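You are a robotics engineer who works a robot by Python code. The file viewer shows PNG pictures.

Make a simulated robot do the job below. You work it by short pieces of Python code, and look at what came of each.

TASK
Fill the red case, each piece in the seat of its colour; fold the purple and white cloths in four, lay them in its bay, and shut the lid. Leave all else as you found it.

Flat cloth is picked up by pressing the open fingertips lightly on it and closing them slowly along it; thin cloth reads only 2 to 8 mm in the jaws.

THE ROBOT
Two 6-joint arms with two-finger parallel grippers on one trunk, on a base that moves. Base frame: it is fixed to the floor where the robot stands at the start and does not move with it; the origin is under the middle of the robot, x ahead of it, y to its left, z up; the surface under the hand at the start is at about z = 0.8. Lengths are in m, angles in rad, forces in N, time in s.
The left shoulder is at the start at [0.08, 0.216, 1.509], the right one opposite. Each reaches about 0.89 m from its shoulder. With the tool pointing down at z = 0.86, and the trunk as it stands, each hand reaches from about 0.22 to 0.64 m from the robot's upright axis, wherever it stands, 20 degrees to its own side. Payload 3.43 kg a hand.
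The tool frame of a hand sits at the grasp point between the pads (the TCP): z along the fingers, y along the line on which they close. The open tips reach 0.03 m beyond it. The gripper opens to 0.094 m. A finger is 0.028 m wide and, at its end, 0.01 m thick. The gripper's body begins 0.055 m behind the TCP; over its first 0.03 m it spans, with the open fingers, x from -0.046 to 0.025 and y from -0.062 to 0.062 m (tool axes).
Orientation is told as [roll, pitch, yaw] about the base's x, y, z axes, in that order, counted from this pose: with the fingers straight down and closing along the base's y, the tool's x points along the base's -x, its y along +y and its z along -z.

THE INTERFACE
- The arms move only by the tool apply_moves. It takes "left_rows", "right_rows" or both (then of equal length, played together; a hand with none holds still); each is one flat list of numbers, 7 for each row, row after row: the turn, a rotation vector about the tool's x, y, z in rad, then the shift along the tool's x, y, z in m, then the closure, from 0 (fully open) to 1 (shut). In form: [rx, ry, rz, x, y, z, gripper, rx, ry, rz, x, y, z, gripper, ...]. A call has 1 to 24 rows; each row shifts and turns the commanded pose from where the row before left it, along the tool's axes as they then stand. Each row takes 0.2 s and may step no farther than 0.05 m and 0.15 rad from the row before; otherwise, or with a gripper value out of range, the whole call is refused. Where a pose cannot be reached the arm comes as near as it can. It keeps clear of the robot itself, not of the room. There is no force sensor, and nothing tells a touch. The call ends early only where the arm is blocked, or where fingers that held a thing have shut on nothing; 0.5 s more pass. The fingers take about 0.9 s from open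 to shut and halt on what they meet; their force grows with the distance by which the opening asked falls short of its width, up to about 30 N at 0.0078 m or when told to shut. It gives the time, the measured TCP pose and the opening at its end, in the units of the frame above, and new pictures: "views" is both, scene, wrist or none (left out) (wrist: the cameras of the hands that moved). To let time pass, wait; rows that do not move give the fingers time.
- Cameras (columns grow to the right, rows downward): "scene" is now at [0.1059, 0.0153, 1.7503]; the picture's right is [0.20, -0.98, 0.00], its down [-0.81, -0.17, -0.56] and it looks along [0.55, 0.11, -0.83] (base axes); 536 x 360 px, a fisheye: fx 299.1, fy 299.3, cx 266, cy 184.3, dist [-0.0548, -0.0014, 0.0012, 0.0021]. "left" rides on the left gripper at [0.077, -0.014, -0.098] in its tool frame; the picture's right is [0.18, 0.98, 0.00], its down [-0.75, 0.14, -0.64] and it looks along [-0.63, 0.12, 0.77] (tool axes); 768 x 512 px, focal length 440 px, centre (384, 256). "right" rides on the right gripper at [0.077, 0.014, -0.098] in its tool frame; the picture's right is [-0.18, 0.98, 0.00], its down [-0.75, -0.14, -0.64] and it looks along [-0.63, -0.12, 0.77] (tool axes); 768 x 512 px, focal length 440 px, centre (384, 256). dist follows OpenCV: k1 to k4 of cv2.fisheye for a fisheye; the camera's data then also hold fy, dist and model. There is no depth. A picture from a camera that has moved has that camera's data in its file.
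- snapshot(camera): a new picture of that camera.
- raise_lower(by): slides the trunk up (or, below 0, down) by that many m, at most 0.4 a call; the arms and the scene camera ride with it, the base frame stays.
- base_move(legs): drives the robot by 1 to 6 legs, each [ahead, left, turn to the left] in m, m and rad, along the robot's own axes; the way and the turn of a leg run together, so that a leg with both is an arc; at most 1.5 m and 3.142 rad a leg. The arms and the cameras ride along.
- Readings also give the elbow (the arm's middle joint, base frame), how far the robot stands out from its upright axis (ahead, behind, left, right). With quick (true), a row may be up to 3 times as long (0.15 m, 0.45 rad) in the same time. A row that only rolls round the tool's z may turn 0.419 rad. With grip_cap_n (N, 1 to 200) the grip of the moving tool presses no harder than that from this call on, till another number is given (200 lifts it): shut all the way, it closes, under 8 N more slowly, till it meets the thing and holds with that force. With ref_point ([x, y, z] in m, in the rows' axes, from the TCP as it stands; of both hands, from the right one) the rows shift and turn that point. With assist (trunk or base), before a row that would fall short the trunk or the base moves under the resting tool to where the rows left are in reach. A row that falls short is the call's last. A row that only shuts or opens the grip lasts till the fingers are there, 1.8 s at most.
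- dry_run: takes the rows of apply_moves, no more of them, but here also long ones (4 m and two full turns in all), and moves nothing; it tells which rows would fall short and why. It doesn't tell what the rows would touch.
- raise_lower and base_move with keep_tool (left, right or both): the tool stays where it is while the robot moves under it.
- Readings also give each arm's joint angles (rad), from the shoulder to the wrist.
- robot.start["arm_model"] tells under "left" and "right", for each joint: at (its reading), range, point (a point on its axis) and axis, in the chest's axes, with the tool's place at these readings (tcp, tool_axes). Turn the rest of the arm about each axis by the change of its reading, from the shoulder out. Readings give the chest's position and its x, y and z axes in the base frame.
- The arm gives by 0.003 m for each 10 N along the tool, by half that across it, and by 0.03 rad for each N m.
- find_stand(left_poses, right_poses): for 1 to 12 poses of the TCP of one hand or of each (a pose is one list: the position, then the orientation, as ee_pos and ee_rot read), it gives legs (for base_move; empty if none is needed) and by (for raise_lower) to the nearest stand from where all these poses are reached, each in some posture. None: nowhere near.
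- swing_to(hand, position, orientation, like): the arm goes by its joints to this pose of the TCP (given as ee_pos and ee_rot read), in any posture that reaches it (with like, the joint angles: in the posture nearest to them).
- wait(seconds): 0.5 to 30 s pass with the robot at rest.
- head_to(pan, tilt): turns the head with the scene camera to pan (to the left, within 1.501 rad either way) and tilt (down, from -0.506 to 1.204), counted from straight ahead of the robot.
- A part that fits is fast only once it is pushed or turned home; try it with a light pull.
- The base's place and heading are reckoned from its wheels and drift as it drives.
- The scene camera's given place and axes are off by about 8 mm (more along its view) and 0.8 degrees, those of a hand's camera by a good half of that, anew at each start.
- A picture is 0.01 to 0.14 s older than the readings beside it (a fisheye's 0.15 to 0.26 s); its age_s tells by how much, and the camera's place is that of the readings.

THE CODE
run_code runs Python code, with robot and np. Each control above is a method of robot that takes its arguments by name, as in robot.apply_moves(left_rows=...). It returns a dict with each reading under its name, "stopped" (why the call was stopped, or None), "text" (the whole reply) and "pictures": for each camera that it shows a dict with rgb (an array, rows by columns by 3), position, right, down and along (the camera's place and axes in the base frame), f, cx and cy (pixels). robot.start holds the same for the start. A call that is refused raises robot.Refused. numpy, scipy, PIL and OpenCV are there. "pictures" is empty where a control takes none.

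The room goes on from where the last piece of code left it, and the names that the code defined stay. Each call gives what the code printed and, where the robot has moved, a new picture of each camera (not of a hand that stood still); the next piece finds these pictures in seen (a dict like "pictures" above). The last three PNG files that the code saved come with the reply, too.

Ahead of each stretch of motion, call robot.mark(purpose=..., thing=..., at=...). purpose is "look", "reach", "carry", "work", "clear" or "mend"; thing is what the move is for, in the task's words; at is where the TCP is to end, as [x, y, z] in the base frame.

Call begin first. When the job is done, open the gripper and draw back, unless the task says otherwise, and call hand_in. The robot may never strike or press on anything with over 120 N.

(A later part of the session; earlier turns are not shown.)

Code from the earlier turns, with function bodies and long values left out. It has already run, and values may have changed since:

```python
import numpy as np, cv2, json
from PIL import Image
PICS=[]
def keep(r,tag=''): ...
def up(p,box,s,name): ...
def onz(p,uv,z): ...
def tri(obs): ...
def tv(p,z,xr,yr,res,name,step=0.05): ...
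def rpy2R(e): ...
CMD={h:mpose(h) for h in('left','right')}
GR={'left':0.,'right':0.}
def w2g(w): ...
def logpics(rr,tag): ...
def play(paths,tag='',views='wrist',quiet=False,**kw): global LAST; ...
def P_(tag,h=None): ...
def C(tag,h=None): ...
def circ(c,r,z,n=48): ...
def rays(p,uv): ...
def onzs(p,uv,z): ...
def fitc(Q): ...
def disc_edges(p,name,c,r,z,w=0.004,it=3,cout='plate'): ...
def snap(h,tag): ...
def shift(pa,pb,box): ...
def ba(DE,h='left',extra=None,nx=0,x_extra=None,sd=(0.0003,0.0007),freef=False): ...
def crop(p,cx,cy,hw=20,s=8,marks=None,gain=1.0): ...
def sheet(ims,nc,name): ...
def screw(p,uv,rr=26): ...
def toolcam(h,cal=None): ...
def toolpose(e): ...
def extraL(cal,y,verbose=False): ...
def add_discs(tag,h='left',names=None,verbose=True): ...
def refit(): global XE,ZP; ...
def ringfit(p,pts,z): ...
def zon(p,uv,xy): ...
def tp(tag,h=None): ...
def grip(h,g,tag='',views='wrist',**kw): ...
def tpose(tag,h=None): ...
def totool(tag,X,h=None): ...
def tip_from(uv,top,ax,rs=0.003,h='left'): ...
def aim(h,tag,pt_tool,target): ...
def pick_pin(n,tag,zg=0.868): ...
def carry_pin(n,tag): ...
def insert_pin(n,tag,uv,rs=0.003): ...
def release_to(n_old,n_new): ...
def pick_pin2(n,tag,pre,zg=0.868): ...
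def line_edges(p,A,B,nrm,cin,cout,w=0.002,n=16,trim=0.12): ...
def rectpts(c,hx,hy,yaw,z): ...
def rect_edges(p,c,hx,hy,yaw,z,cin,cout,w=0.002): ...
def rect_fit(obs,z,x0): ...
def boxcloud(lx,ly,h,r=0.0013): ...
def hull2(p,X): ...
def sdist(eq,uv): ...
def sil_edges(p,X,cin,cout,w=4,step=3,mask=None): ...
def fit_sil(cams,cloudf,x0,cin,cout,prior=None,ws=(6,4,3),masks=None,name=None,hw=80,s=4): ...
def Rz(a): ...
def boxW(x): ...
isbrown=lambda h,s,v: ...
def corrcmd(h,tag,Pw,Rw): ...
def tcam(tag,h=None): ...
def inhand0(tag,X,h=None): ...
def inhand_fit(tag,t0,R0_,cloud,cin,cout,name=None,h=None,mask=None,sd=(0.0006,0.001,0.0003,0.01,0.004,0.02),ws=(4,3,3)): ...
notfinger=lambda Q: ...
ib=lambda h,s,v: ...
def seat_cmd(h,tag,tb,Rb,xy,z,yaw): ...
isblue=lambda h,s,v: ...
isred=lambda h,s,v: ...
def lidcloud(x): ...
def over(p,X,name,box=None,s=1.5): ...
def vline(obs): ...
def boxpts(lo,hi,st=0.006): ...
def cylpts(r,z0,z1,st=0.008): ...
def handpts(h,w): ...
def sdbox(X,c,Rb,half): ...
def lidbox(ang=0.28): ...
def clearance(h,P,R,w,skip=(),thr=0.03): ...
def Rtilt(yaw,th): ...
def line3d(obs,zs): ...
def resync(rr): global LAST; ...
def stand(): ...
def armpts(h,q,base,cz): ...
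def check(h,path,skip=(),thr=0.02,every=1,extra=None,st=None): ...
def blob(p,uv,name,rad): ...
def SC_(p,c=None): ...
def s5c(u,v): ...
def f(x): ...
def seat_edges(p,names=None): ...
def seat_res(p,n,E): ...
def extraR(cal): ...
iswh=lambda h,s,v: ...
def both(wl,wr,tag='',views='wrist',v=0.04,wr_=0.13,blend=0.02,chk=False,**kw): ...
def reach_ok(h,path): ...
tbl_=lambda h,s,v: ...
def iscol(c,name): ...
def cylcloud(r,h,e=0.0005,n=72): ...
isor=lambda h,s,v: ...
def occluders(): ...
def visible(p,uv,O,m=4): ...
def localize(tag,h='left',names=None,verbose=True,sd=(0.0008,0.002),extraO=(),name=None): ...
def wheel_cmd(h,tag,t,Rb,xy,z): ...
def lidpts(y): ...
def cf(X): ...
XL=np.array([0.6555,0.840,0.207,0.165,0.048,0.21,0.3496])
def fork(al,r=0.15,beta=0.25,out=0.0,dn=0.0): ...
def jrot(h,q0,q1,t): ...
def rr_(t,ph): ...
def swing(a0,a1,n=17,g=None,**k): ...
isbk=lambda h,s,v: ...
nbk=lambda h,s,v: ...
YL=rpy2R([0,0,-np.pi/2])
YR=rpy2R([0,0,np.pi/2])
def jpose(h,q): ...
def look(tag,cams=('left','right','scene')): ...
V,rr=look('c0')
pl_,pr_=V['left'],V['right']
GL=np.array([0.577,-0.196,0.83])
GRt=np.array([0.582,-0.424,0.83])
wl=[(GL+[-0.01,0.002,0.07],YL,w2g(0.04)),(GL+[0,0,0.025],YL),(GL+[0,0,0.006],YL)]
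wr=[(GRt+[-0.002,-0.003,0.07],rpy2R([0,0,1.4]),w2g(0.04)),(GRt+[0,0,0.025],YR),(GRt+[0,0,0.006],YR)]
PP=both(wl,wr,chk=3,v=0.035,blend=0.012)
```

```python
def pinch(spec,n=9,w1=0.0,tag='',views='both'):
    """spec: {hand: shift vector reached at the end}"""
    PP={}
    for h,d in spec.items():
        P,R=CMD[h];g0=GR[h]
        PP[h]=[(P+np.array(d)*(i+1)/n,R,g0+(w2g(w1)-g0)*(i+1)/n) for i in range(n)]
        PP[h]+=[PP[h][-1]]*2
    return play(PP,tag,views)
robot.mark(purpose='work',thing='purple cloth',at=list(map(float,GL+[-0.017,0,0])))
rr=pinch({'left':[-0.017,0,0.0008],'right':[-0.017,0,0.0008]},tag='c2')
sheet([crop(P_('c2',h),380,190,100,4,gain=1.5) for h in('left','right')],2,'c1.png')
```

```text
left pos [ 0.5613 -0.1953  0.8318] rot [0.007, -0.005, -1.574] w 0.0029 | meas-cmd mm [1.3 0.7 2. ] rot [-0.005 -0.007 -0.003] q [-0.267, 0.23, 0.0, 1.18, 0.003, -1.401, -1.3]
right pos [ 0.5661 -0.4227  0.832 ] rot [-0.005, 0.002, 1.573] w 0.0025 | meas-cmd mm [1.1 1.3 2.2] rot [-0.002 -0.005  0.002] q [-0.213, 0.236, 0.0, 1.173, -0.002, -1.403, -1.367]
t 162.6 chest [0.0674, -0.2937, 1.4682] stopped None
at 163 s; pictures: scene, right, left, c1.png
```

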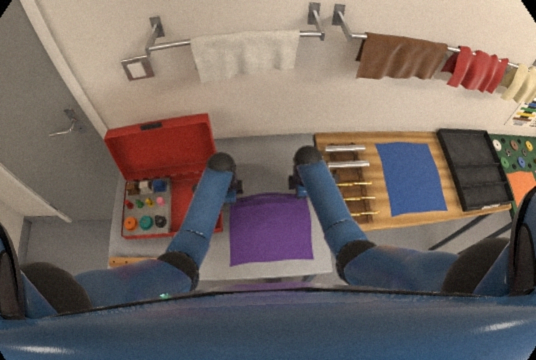

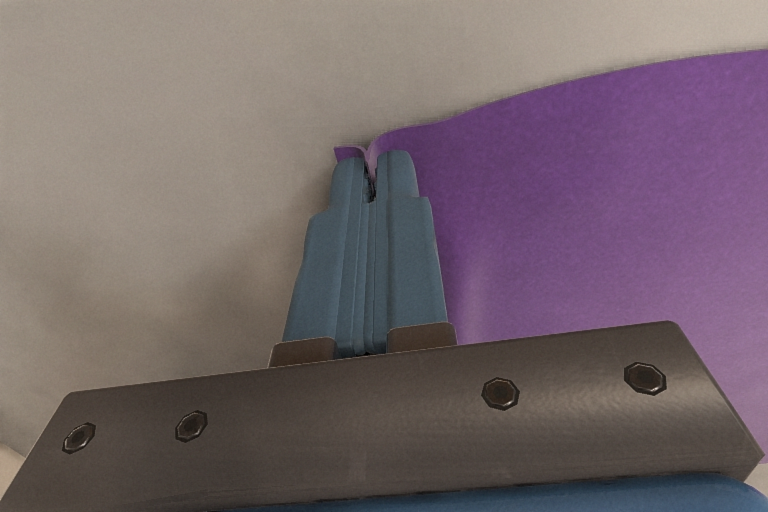

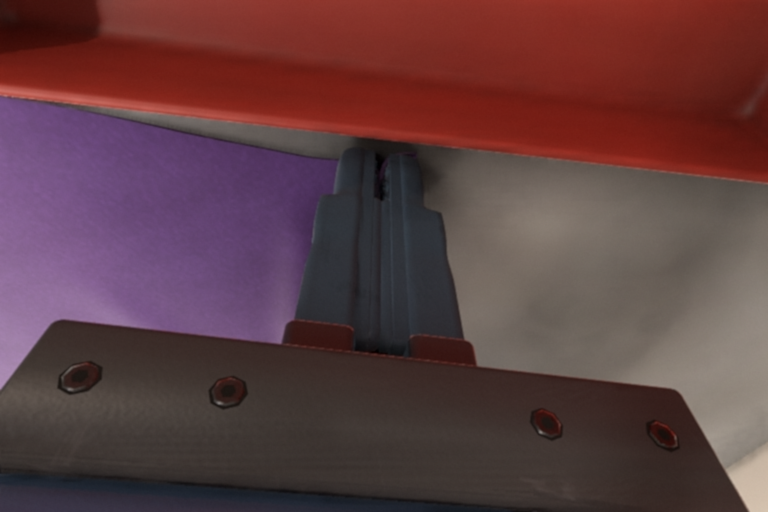

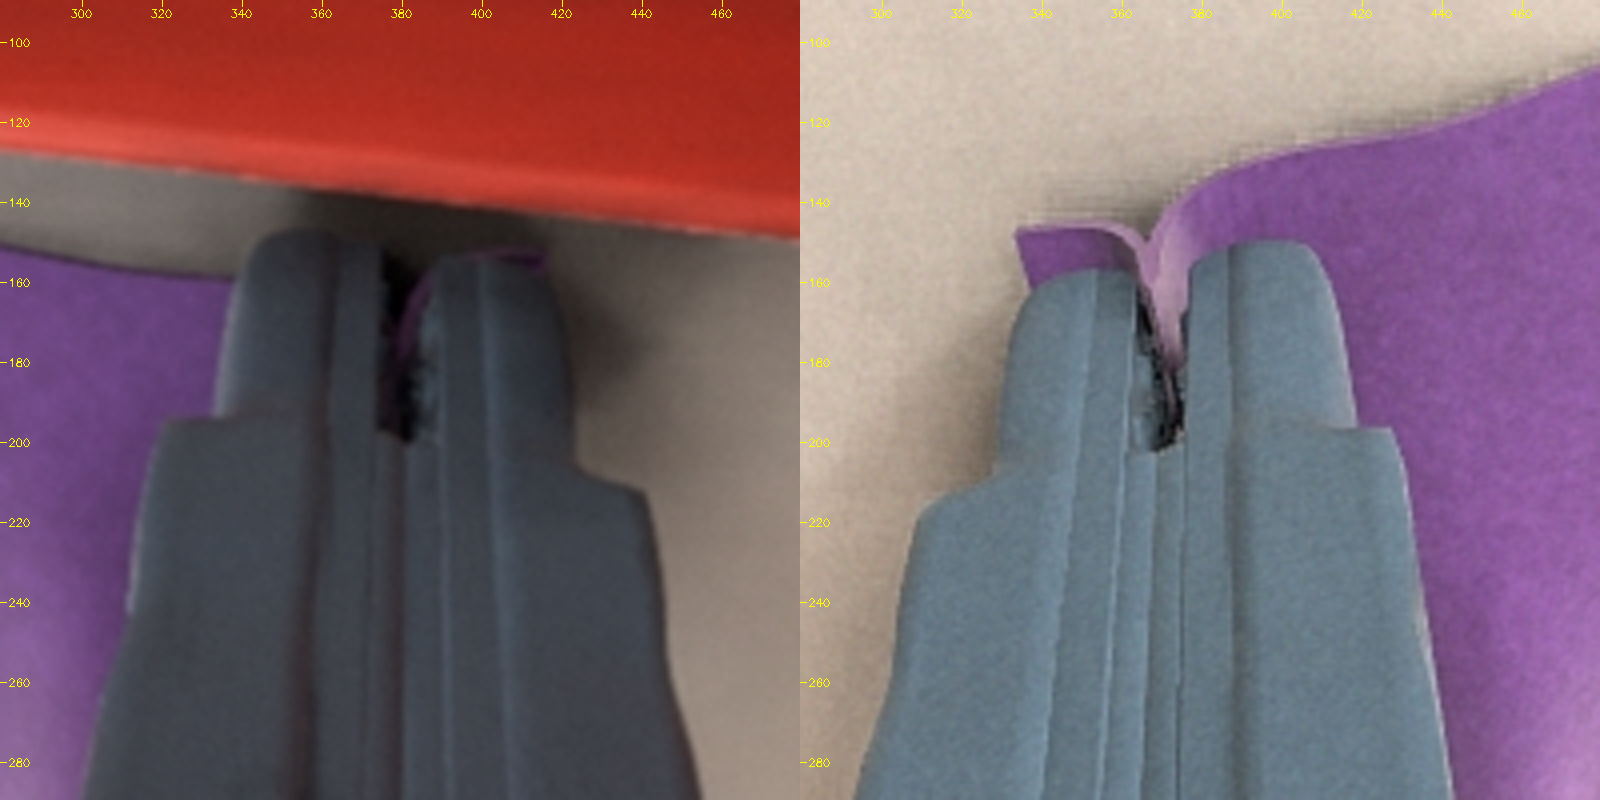

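```python
def arc(h,P0,P1,H,t0,t1,n):
    R=CMD[h][1];out=[]
    for t in np.linspace(t0,t1,n+1)[1:]:
        s=0.5-0.5*np.cos(np.pi*t);s=0.6*s+0.4*t
        P=np.array(P0)*(1-s)+np.array(P1)*s;P[2]+=H*np.sin(np.pi*t)**0.9 if 0<t<1 else 0;out.append((P,R,GR[h]))
    return out
F0={h:CMD[h][0].copy() for h in CMD}
F1={'left':np.array([0.385,-0.1975,0.838]),'right':np.array([0.3905,-0.4255,0.838])}
robot.mark(purpose='work',thing='purple cloth',at=list(map(float,F1['left'])))
rr=play({h:arc(h,F0[h],F1[h],0.062,0,0.55,7) for h in CMD},'c3',views='both')
up(PICS[-1][2],(200,150,350,290),8,'s1.png')
```

```text
left pos [ 0.4615 -0.1958  0.8956] rot [0.003, -0.005, -1.573] w 0.0029 | meas-cmd mm [ 0.7  1.1 -0.2] rot [-0.005 -0.003 -0.002] q [-0.349, -0.068, 0.0, 1.744, 0.003, -1.672, -1.216]
right pos [ 0.467  -0.4236  0.896 ] rot [-0.002, 0.0, 1.571] w 0.0025 | meas-cmd mm [0.9 1.3 0.2] rot [ 0.    -0.002  0.   ] q [-0.271, -0.07, 0.0, 1.747, -0.002, -1.676, -1.307]
t 165.2 chest [0.0682, -0.2938, 1.4682] stopped None
at 165 s; pictures: scene, right, left, s1.png
```

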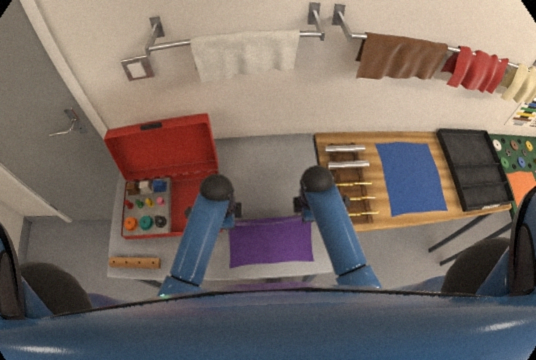

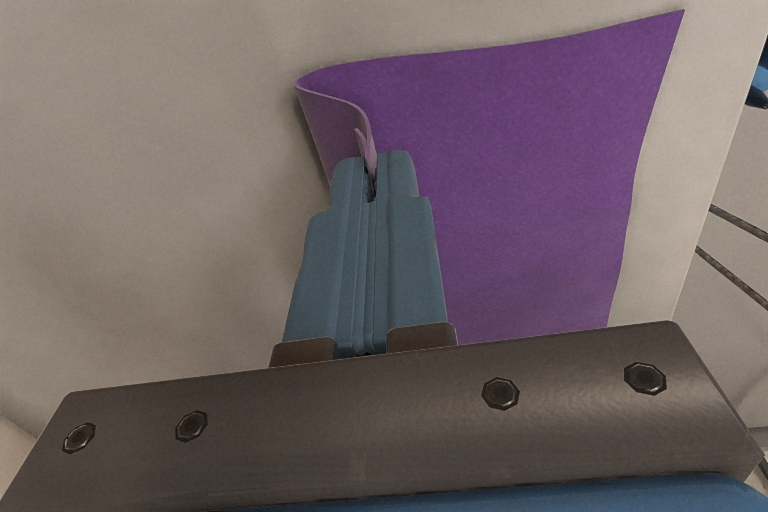

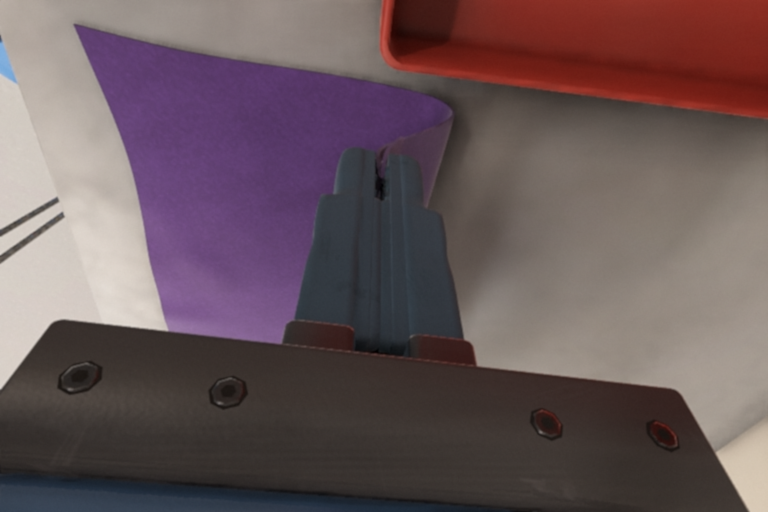

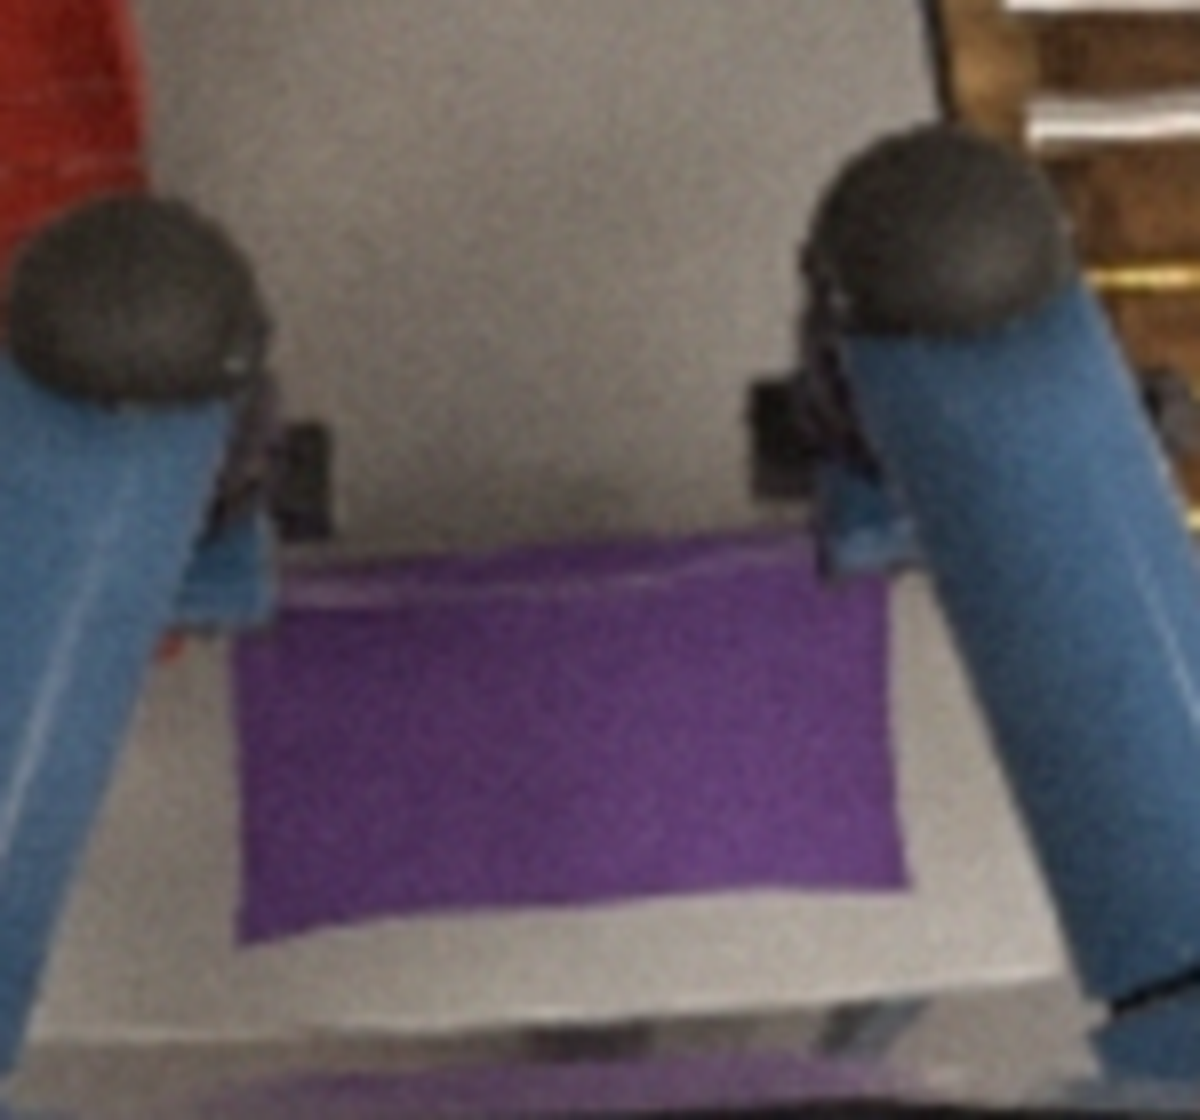

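```python
print(onz(C('c3','left'),(75,24),0.802),onz(C('c3','right'),(684,9),0.802))
F1={'left':np.array([0.386,-0.1975,0.838]),'right':np.array([0.3915,-0.4255,0.838])}
rr=play({h:arc(h,F0[h],F1[h],0.062,0.55,1,7) for h in CMD},'c4',views='both')
```

```text
[ 0.3395 -0.1809  0.802 ] [ 0.3439 -0.4431  0.802 ]
left pos [ 0.3861 -0.197   0.8379] rot [0.003, -0.003, -1.573] w 0.0029 | meas-cmd mm [ 0.1  0.5 -0.1] rot [-0.003 -0.003 -0.002] q [-0.454, -0.239, 0.0, 1.723, 0.002, -1.48, -1.112]
right pos [ 0.3915 -0.4243  0.8389] rot [-0.004, 0.0, 1.571] w 0.0025 | meas-cmd mm [0.  1.2 0.9] rot [ 0.    -0.004  0.   ] q [-0.344, -0.251, 0.0, 1.737, -0.002, -1.484, -1.234]
t 167.2 chest [0.0679, -0.2937, 1.4683] stopped None
at 167 s; pictures: scene, right, left
```

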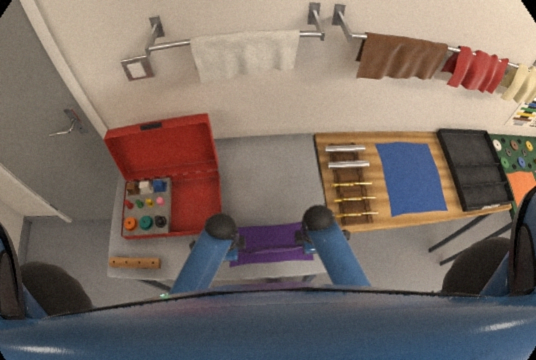

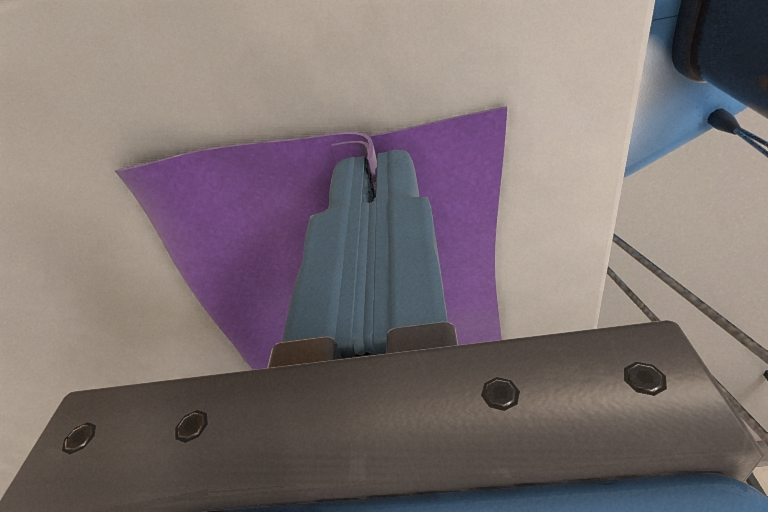

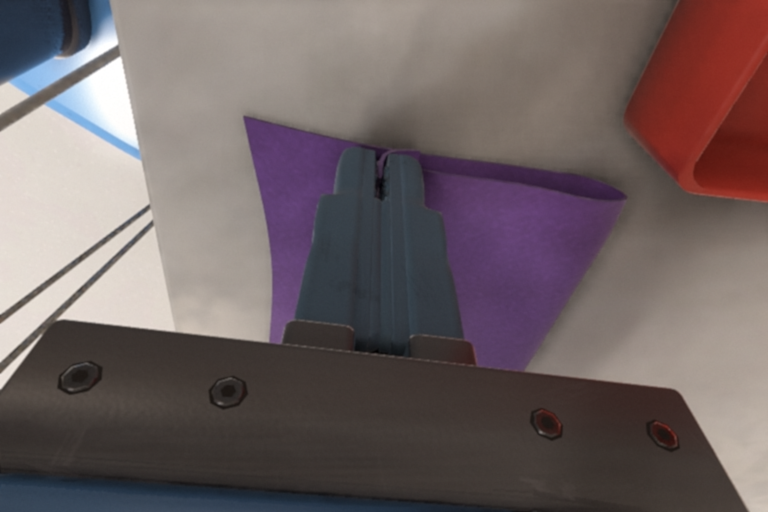

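```python
robot.mark(purpose='clear',thing='purple cloth',at=list(map(float,F1['left']+[-0.03,0,0.02])))
rr=pinch({'left':[-0.024,0,0.003],'right':[-0.024,0,0.003]},n=5,w1=0.05,tag='c5')
```

```text
left pos [ 0.3622 -0.1965  0.841 ] rot [0.005, -0.003, -1.573] w 0.05 | meas-cmd mm [0.2 1.  0. ] rot [-0.003 -0.005 -0.002] q [-0.497, -0.298, 0.0, 1.78, 0.0, -1.477, -1.068]
right pos [ 0.3683 -0.4249  0.8418] rot [0.002, 0.002, 1.571] w 0.0504 | meas-cmd mm [0.8 0.6 0.8] rot [-0.002  0.002  0.   ] q [-0.374, -0.309, 0.0, 1.791, 0.0, -1.485, -1.204]
t 168.7 chest [0.0679, -0.2937, 1.4682] stopped None
at 169 s; pictures: scene, right, left
```

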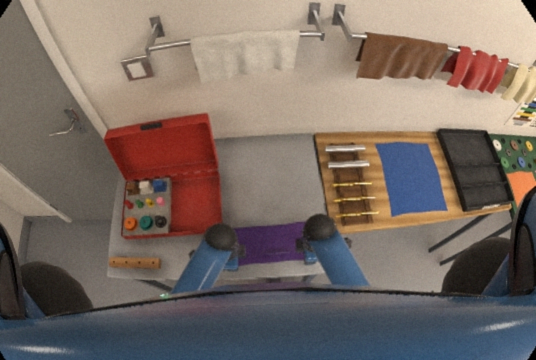

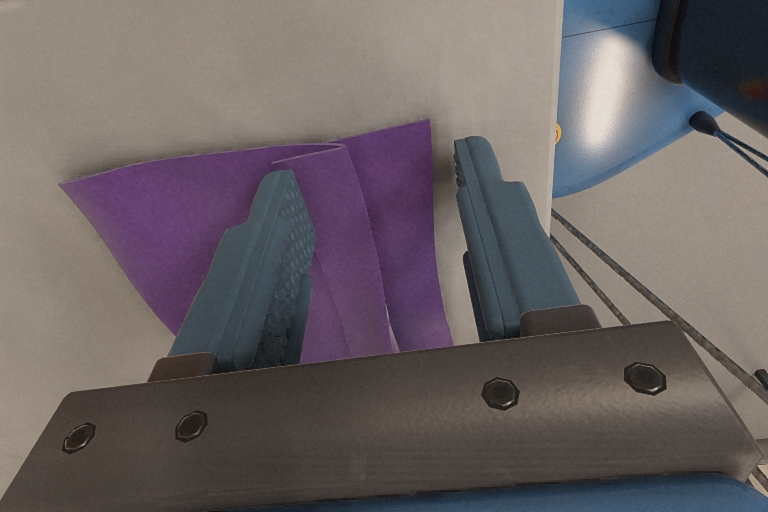

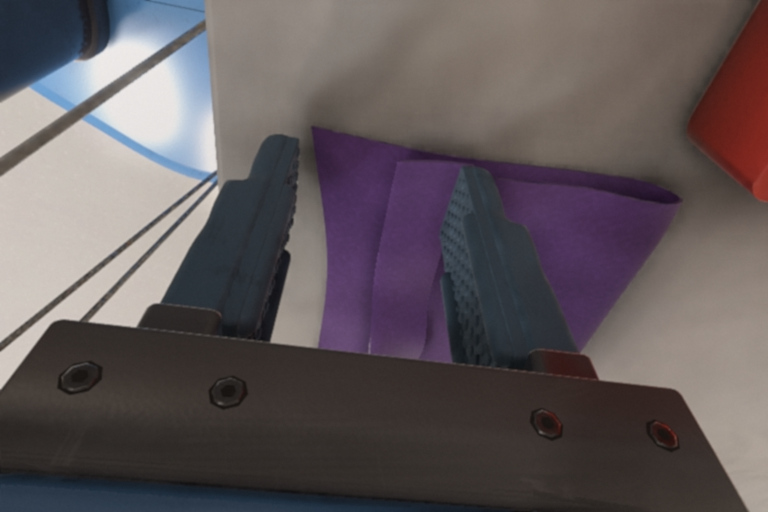

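```python
cams, rr = look('hem0', ['scene','left','right'])
print(rr['text'][:1500])
```

```text
taken
at 169 s; pictures: none, as the robot has not moved
```

```python
Image.fromarray(cams['left']['rgb']).save('l.png');Image.fromarray(cams['right']['rgb']).save('r.png')
Image.fromarray(cams['scene']['rgb']).resize((1608,1080),Image.LANCZOS).save('s.png')
print(CMD['left'][0],CMD['right'][0],GR)
for h in ['left','right']: print(h,cams[h]['position'],cams[h]['along'])
```

```text
[ 0.362  -0.1975  0.841 ] [ 0.3675 -0.4255  0.841 ] {'left': 0.46808510638297873, 'right': 0.46808510638297873}
left [ 0.3503 -0.1182  0.9365] [ 0.1185 -0.6388 -0.7602]
right [ 0.3519 -0.5025  0.9383] [ 0.1194  0.636  -0.7624]
at 169 s; pictures: l.png, r.png, s.png
```

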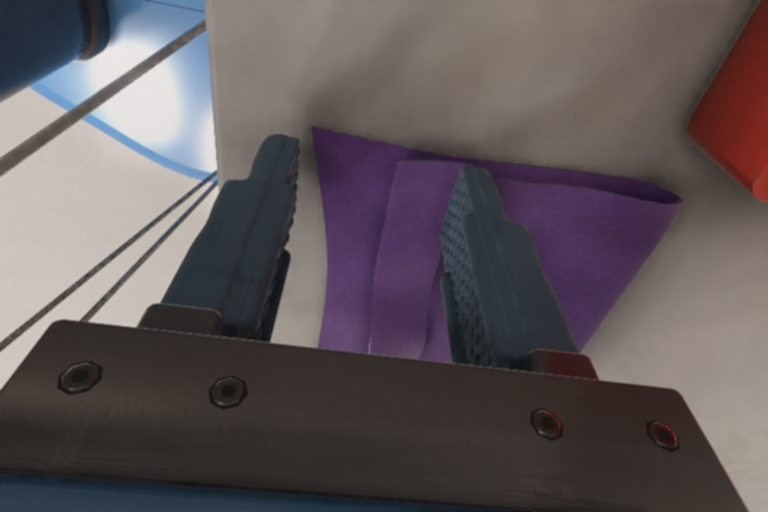

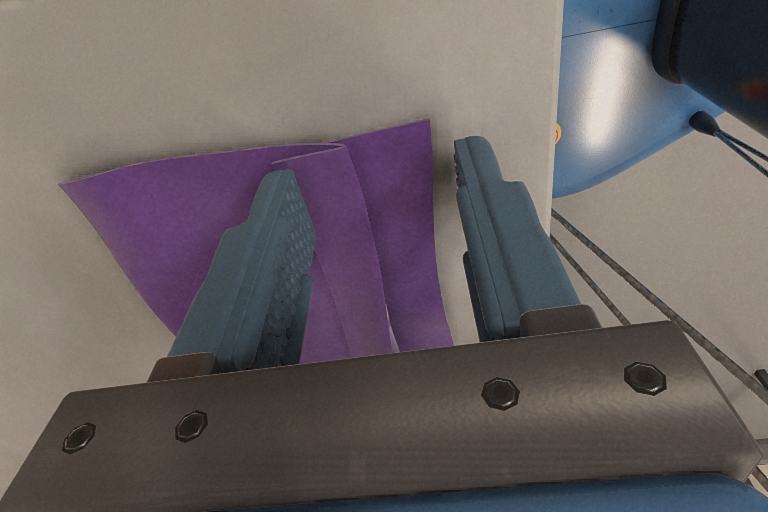

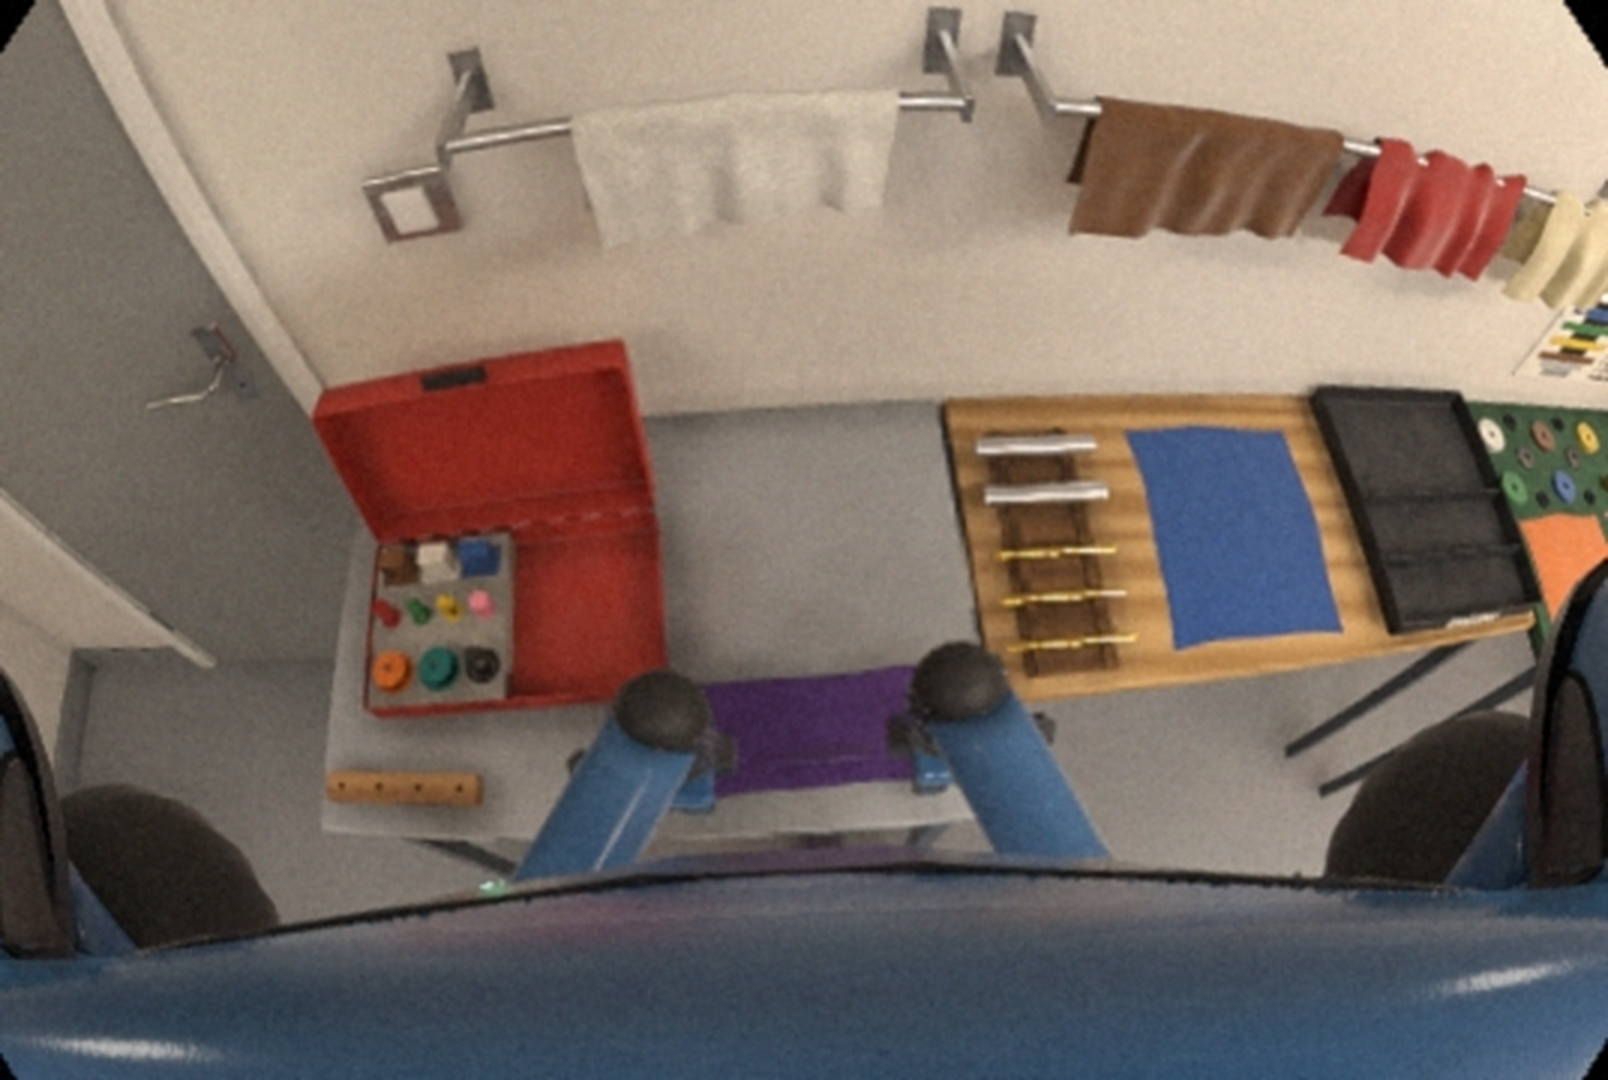

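```python
def upg(p,box,s,name,gam=0.7):
    x0,y0,x1,y1=box
    a=p['rgb'][y0:y1,x0:x1].astype(float)/255
    a=(a-a.min())/(a.max()-a.min());a=(a**gam*255).astype(np.uint8)
    Image.fromarray(a).resize((int((x1-x0)*s),int((y1-y0)*s)),Image.LANCZOS).save(name)
upg(cams['left'],(280,110,560,380),4,'l.png');upg(cams['right'],(220,110,500,380),4,'r.png');upg(cams['scene'],(215,205,335,285),11,'s.png')
```

```text
at 169 s; pictures: l.png, r.png, s.png
```

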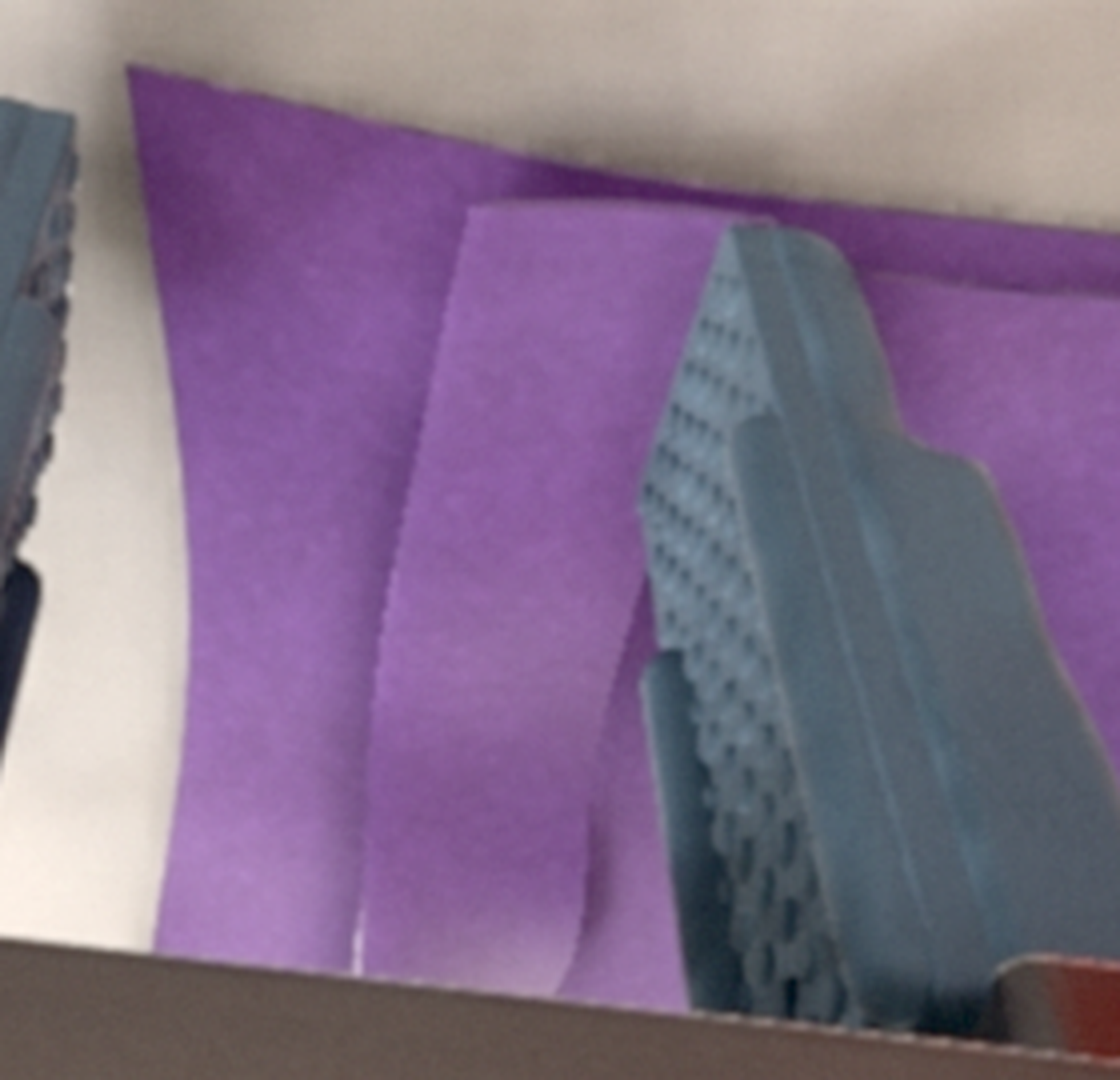

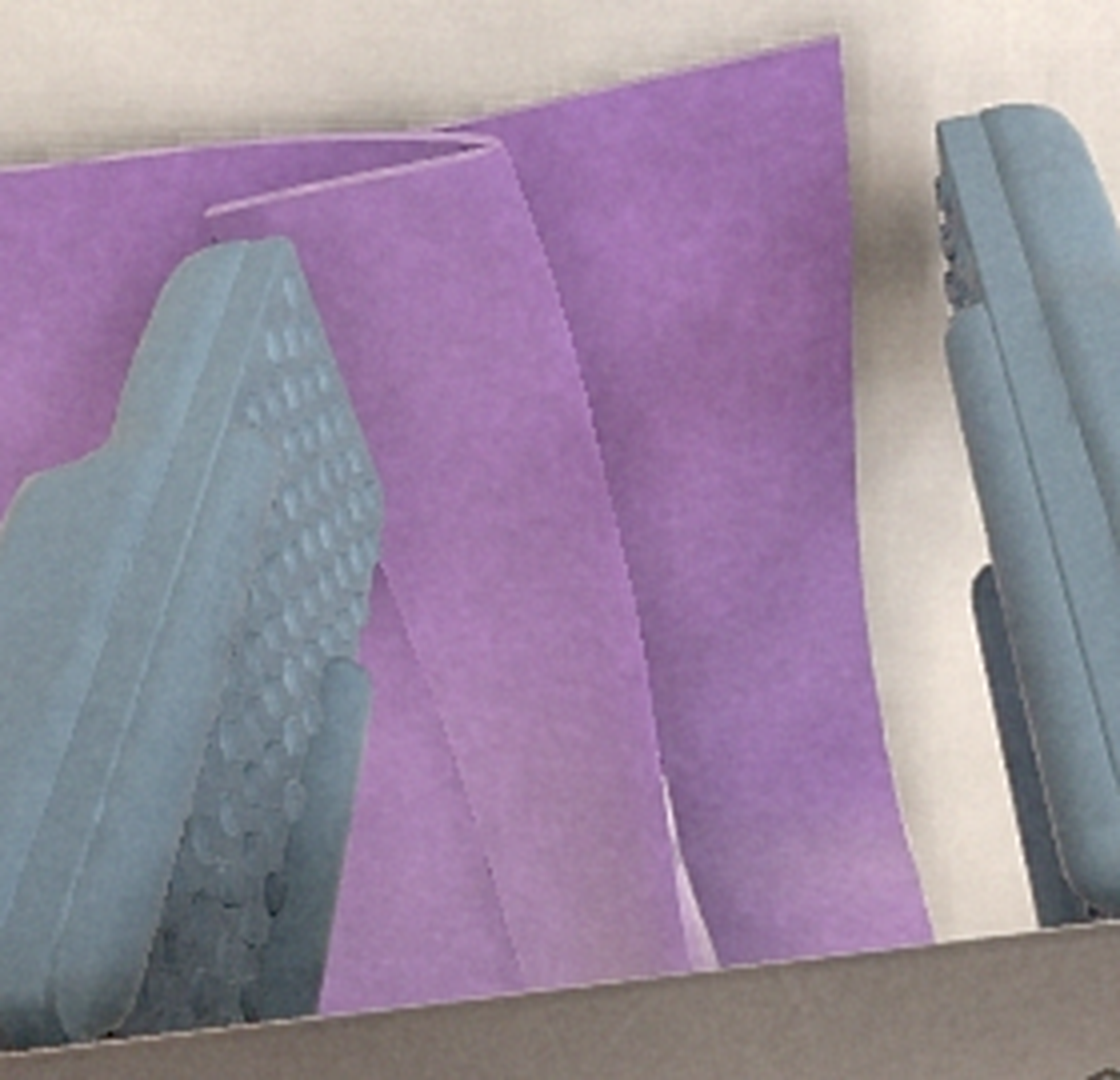

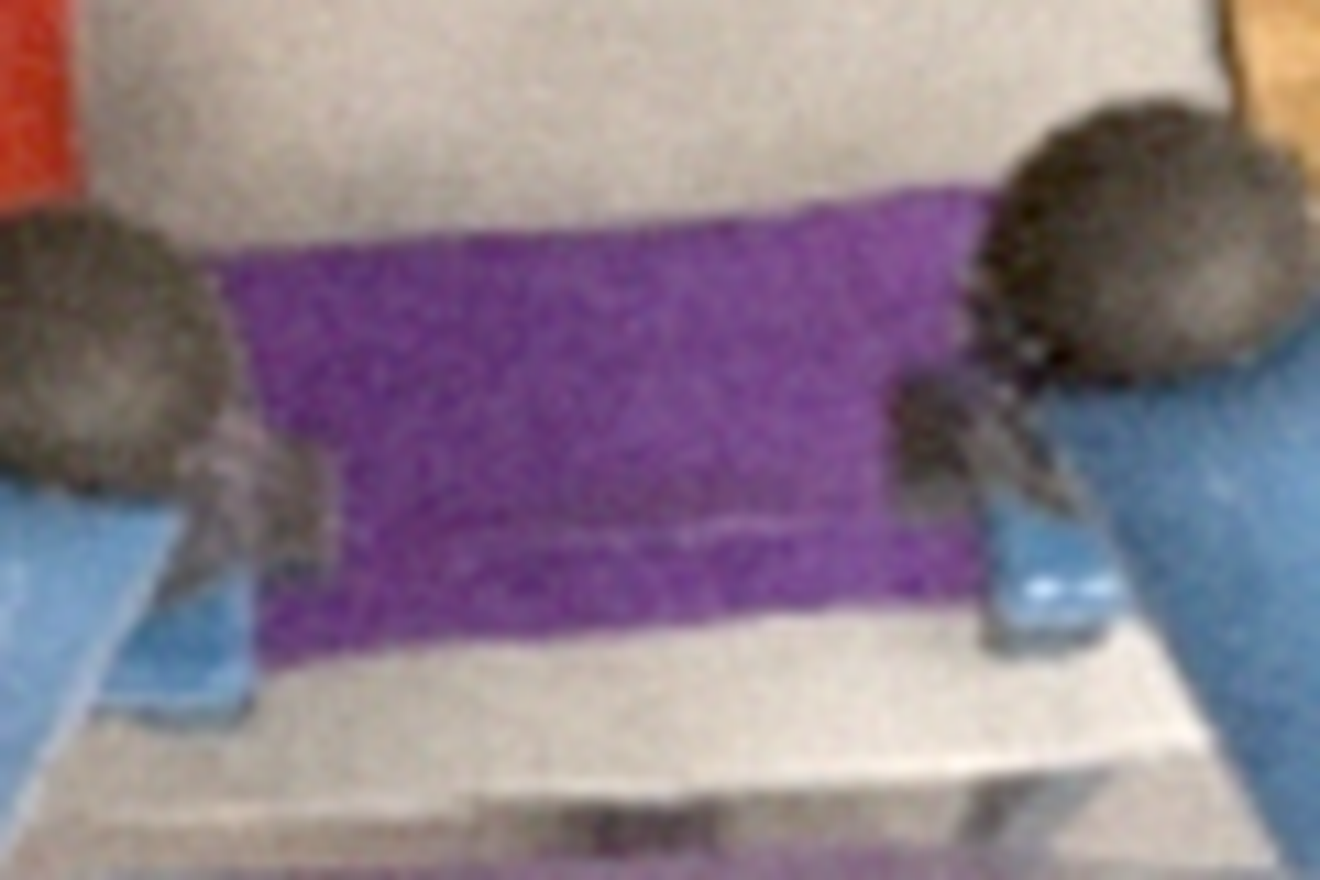

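```python
robot.mark(purpose='clear',thing='purple cloth',at=[0.368,-0.1975,0.872])
rr=both([((0.368,-0.1975,0.872),None,None)],[((0.3735,-0.4255,0.872),None,None)],'hem1',views='both',v=0.012)
cams,rr=look('hem1b')
upg(cams['left'],(240,110,600,380),3,'l.png');upg(cams['right'],(180,110,540,380),3,'r.png');upg(cams['scene'],(215,205,335,285),9,'s.png')
```

```text
left pos [ 0.3685 -0.1968  0.8725] rot [0.003, -0.003, -1.573] w 0.05 | meas-cmd mm [0.5 0.7 0.5] rot [-0.003 -0.003 -0.002] q [-0.487, -0.297, 0.0, 1.88, 0.002, -1.578, -1.079]
right pos [ 0.3742 -0.4249  0.8727] rot [0.002, 0.002, 1.571] w 0.0504 | meas-cmd mm [0.7 0.6 0.7] rot [-0.002  0.002  0.   ] q [-0.365, -0.307, 0.0, 1.888, 0.0, -1.583, -1.213]
t 170.2 chest [0.0682, -0.2938, 1.4682] stopped None
at 170 s; pictures: scene, right, left, l.png, r.png, s.png
```

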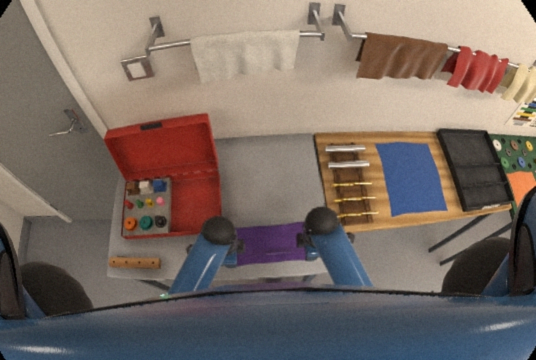

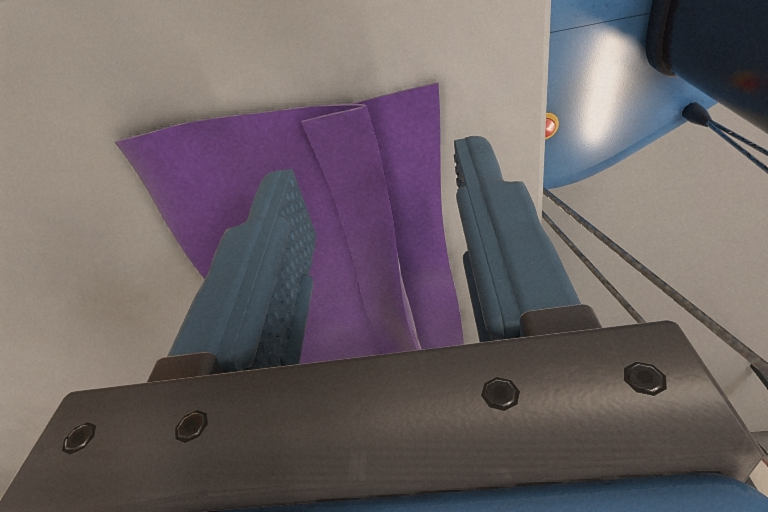

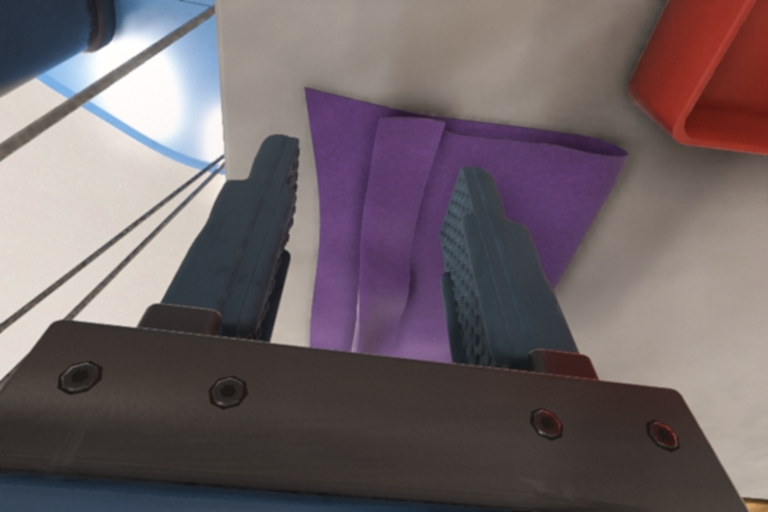

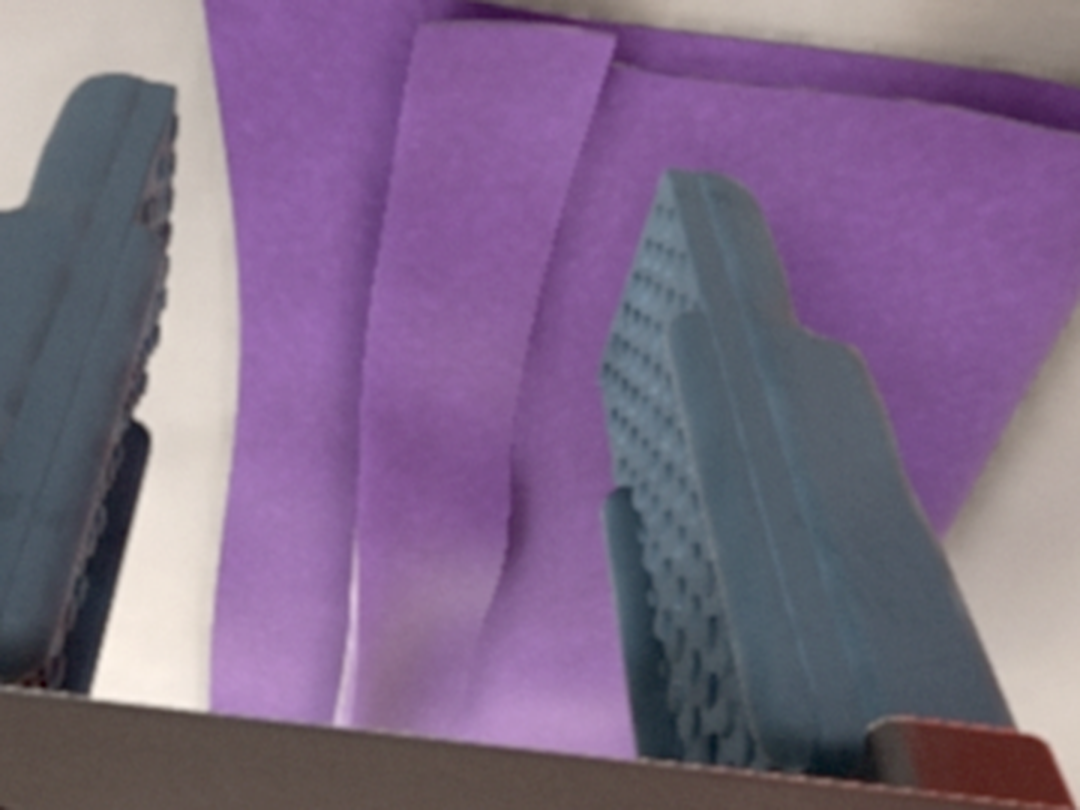

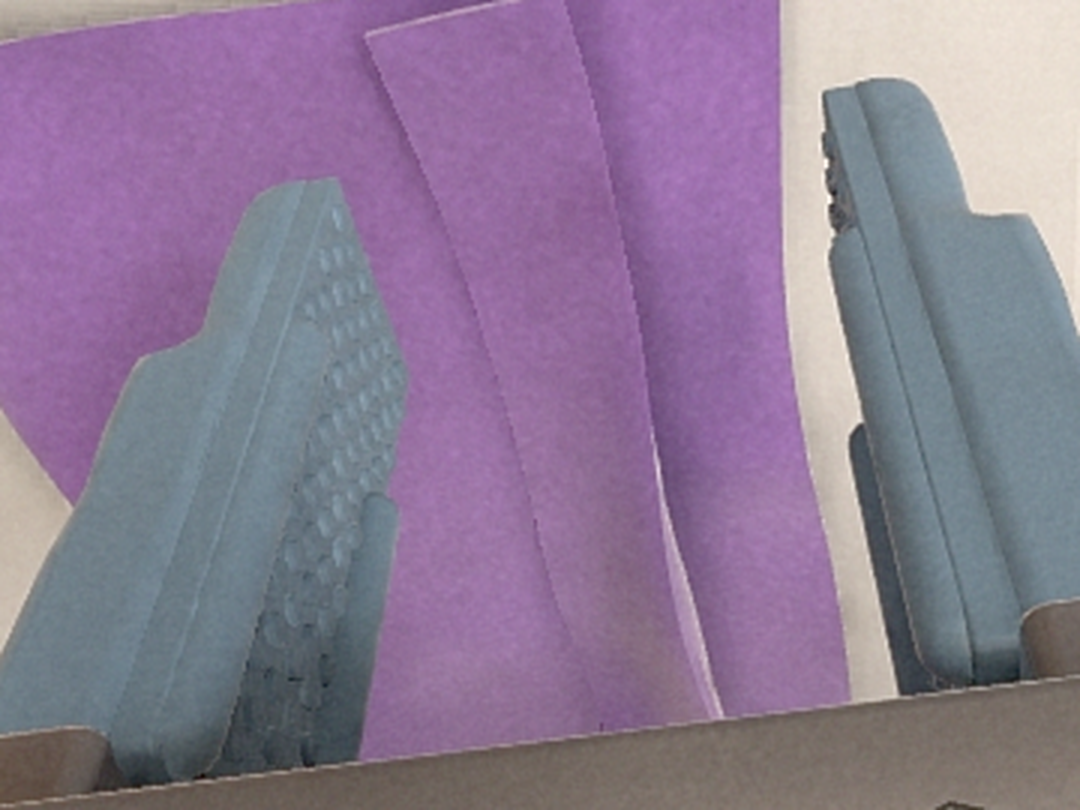

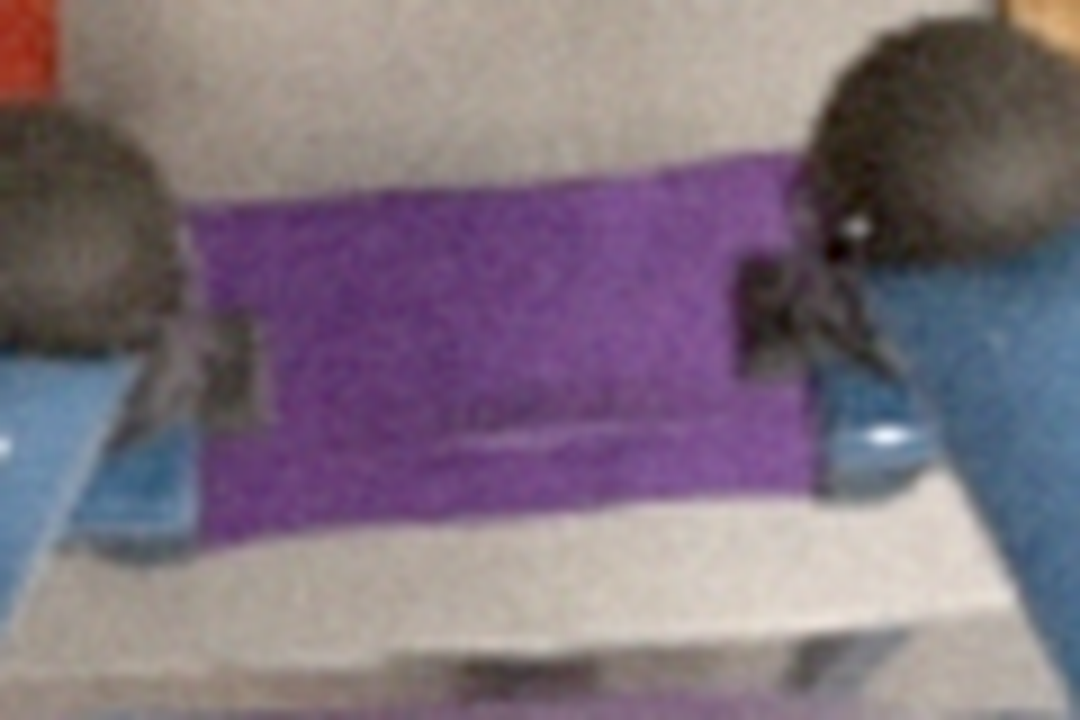

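```python
L0,L1=C('hem0','left'),C('hem1b','left');R0_,R1_=C('hem0','right'),C('hem1b','right')
for nm,a,b,ua,ub in [('L free',L0,L1,(474.5,164.5),(445,121)),('L crease',L0,L1,(397.3,162),(379,118.3)),('L main',L0,L1,(681,200),(627,153)),('L NL',L0,L1,(312,126.5),(304.5,87.5)),
                     ('R free',R0_,R1_,(271.5,163.3),(302,121.7)),('R crease',R0_,R1_,(344.3,145.8),(366,105)),('R main',R0_,R1_,(58,184),(115,141)),('R NR',R0_,R1_,(430,118.7),(438.5,82.5))]:
    print(nm,tri([(a,ua),(b,ub)]),np.round(onz(b,ub,0.805),4))
tv(L1,0.806,(0.31,0.50),(-0.32,-0.15),0.0002,'l.png',0.01);tv(R1_,0.806,(0.31,0.50),(-0.47,-0.30),0.0002,'r.png',0.01)
```

```text
L free (array([ 0.3926, -0.1829,  0.8072]), array([0.0001, 0.0001])) [ 0.393  -0.1838  0.805 ]
L crease (array([ 0.3676, -0.1866,  0.8068]), array([0., 0.])) [ 0.3678 -0.1873  0.805 ]
L main (array([ 0.4673, -0.1827,  0.8082]), array([0.0001, 0.0001])) [ 0.4696 -0.1838  0.805 ]
L NL (array([ 0.3385, -0.1823,  0.8004]), array([0.0001, 0.0001])) [ 0.3388 -0.1806  0.805 ]
R free (array([ 0.4009, -0.4404,  0.8086]), array([0.0002, 0.0002])) [ 0.4018 -0.4388  0.805 ]
R crease (array([ 0.3754, -0.443 ,  0.811 ]), array([0.0002, 0.0002])) [ 0.3759 -0.4406  0.805 ]
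R main (array([ 0.4759, -0.4461,  0.8073]), array([0.0001, 0.0001])) [ 0.4776 -0.4453  0.805 ]
R NR (array([ 0.3478, -0.4419,  0.7999]), array([0.0001, 0.0001])) [ 0.348  -0.4437  0.805 ]
at 170 s; pictures: l.png, r.png
```

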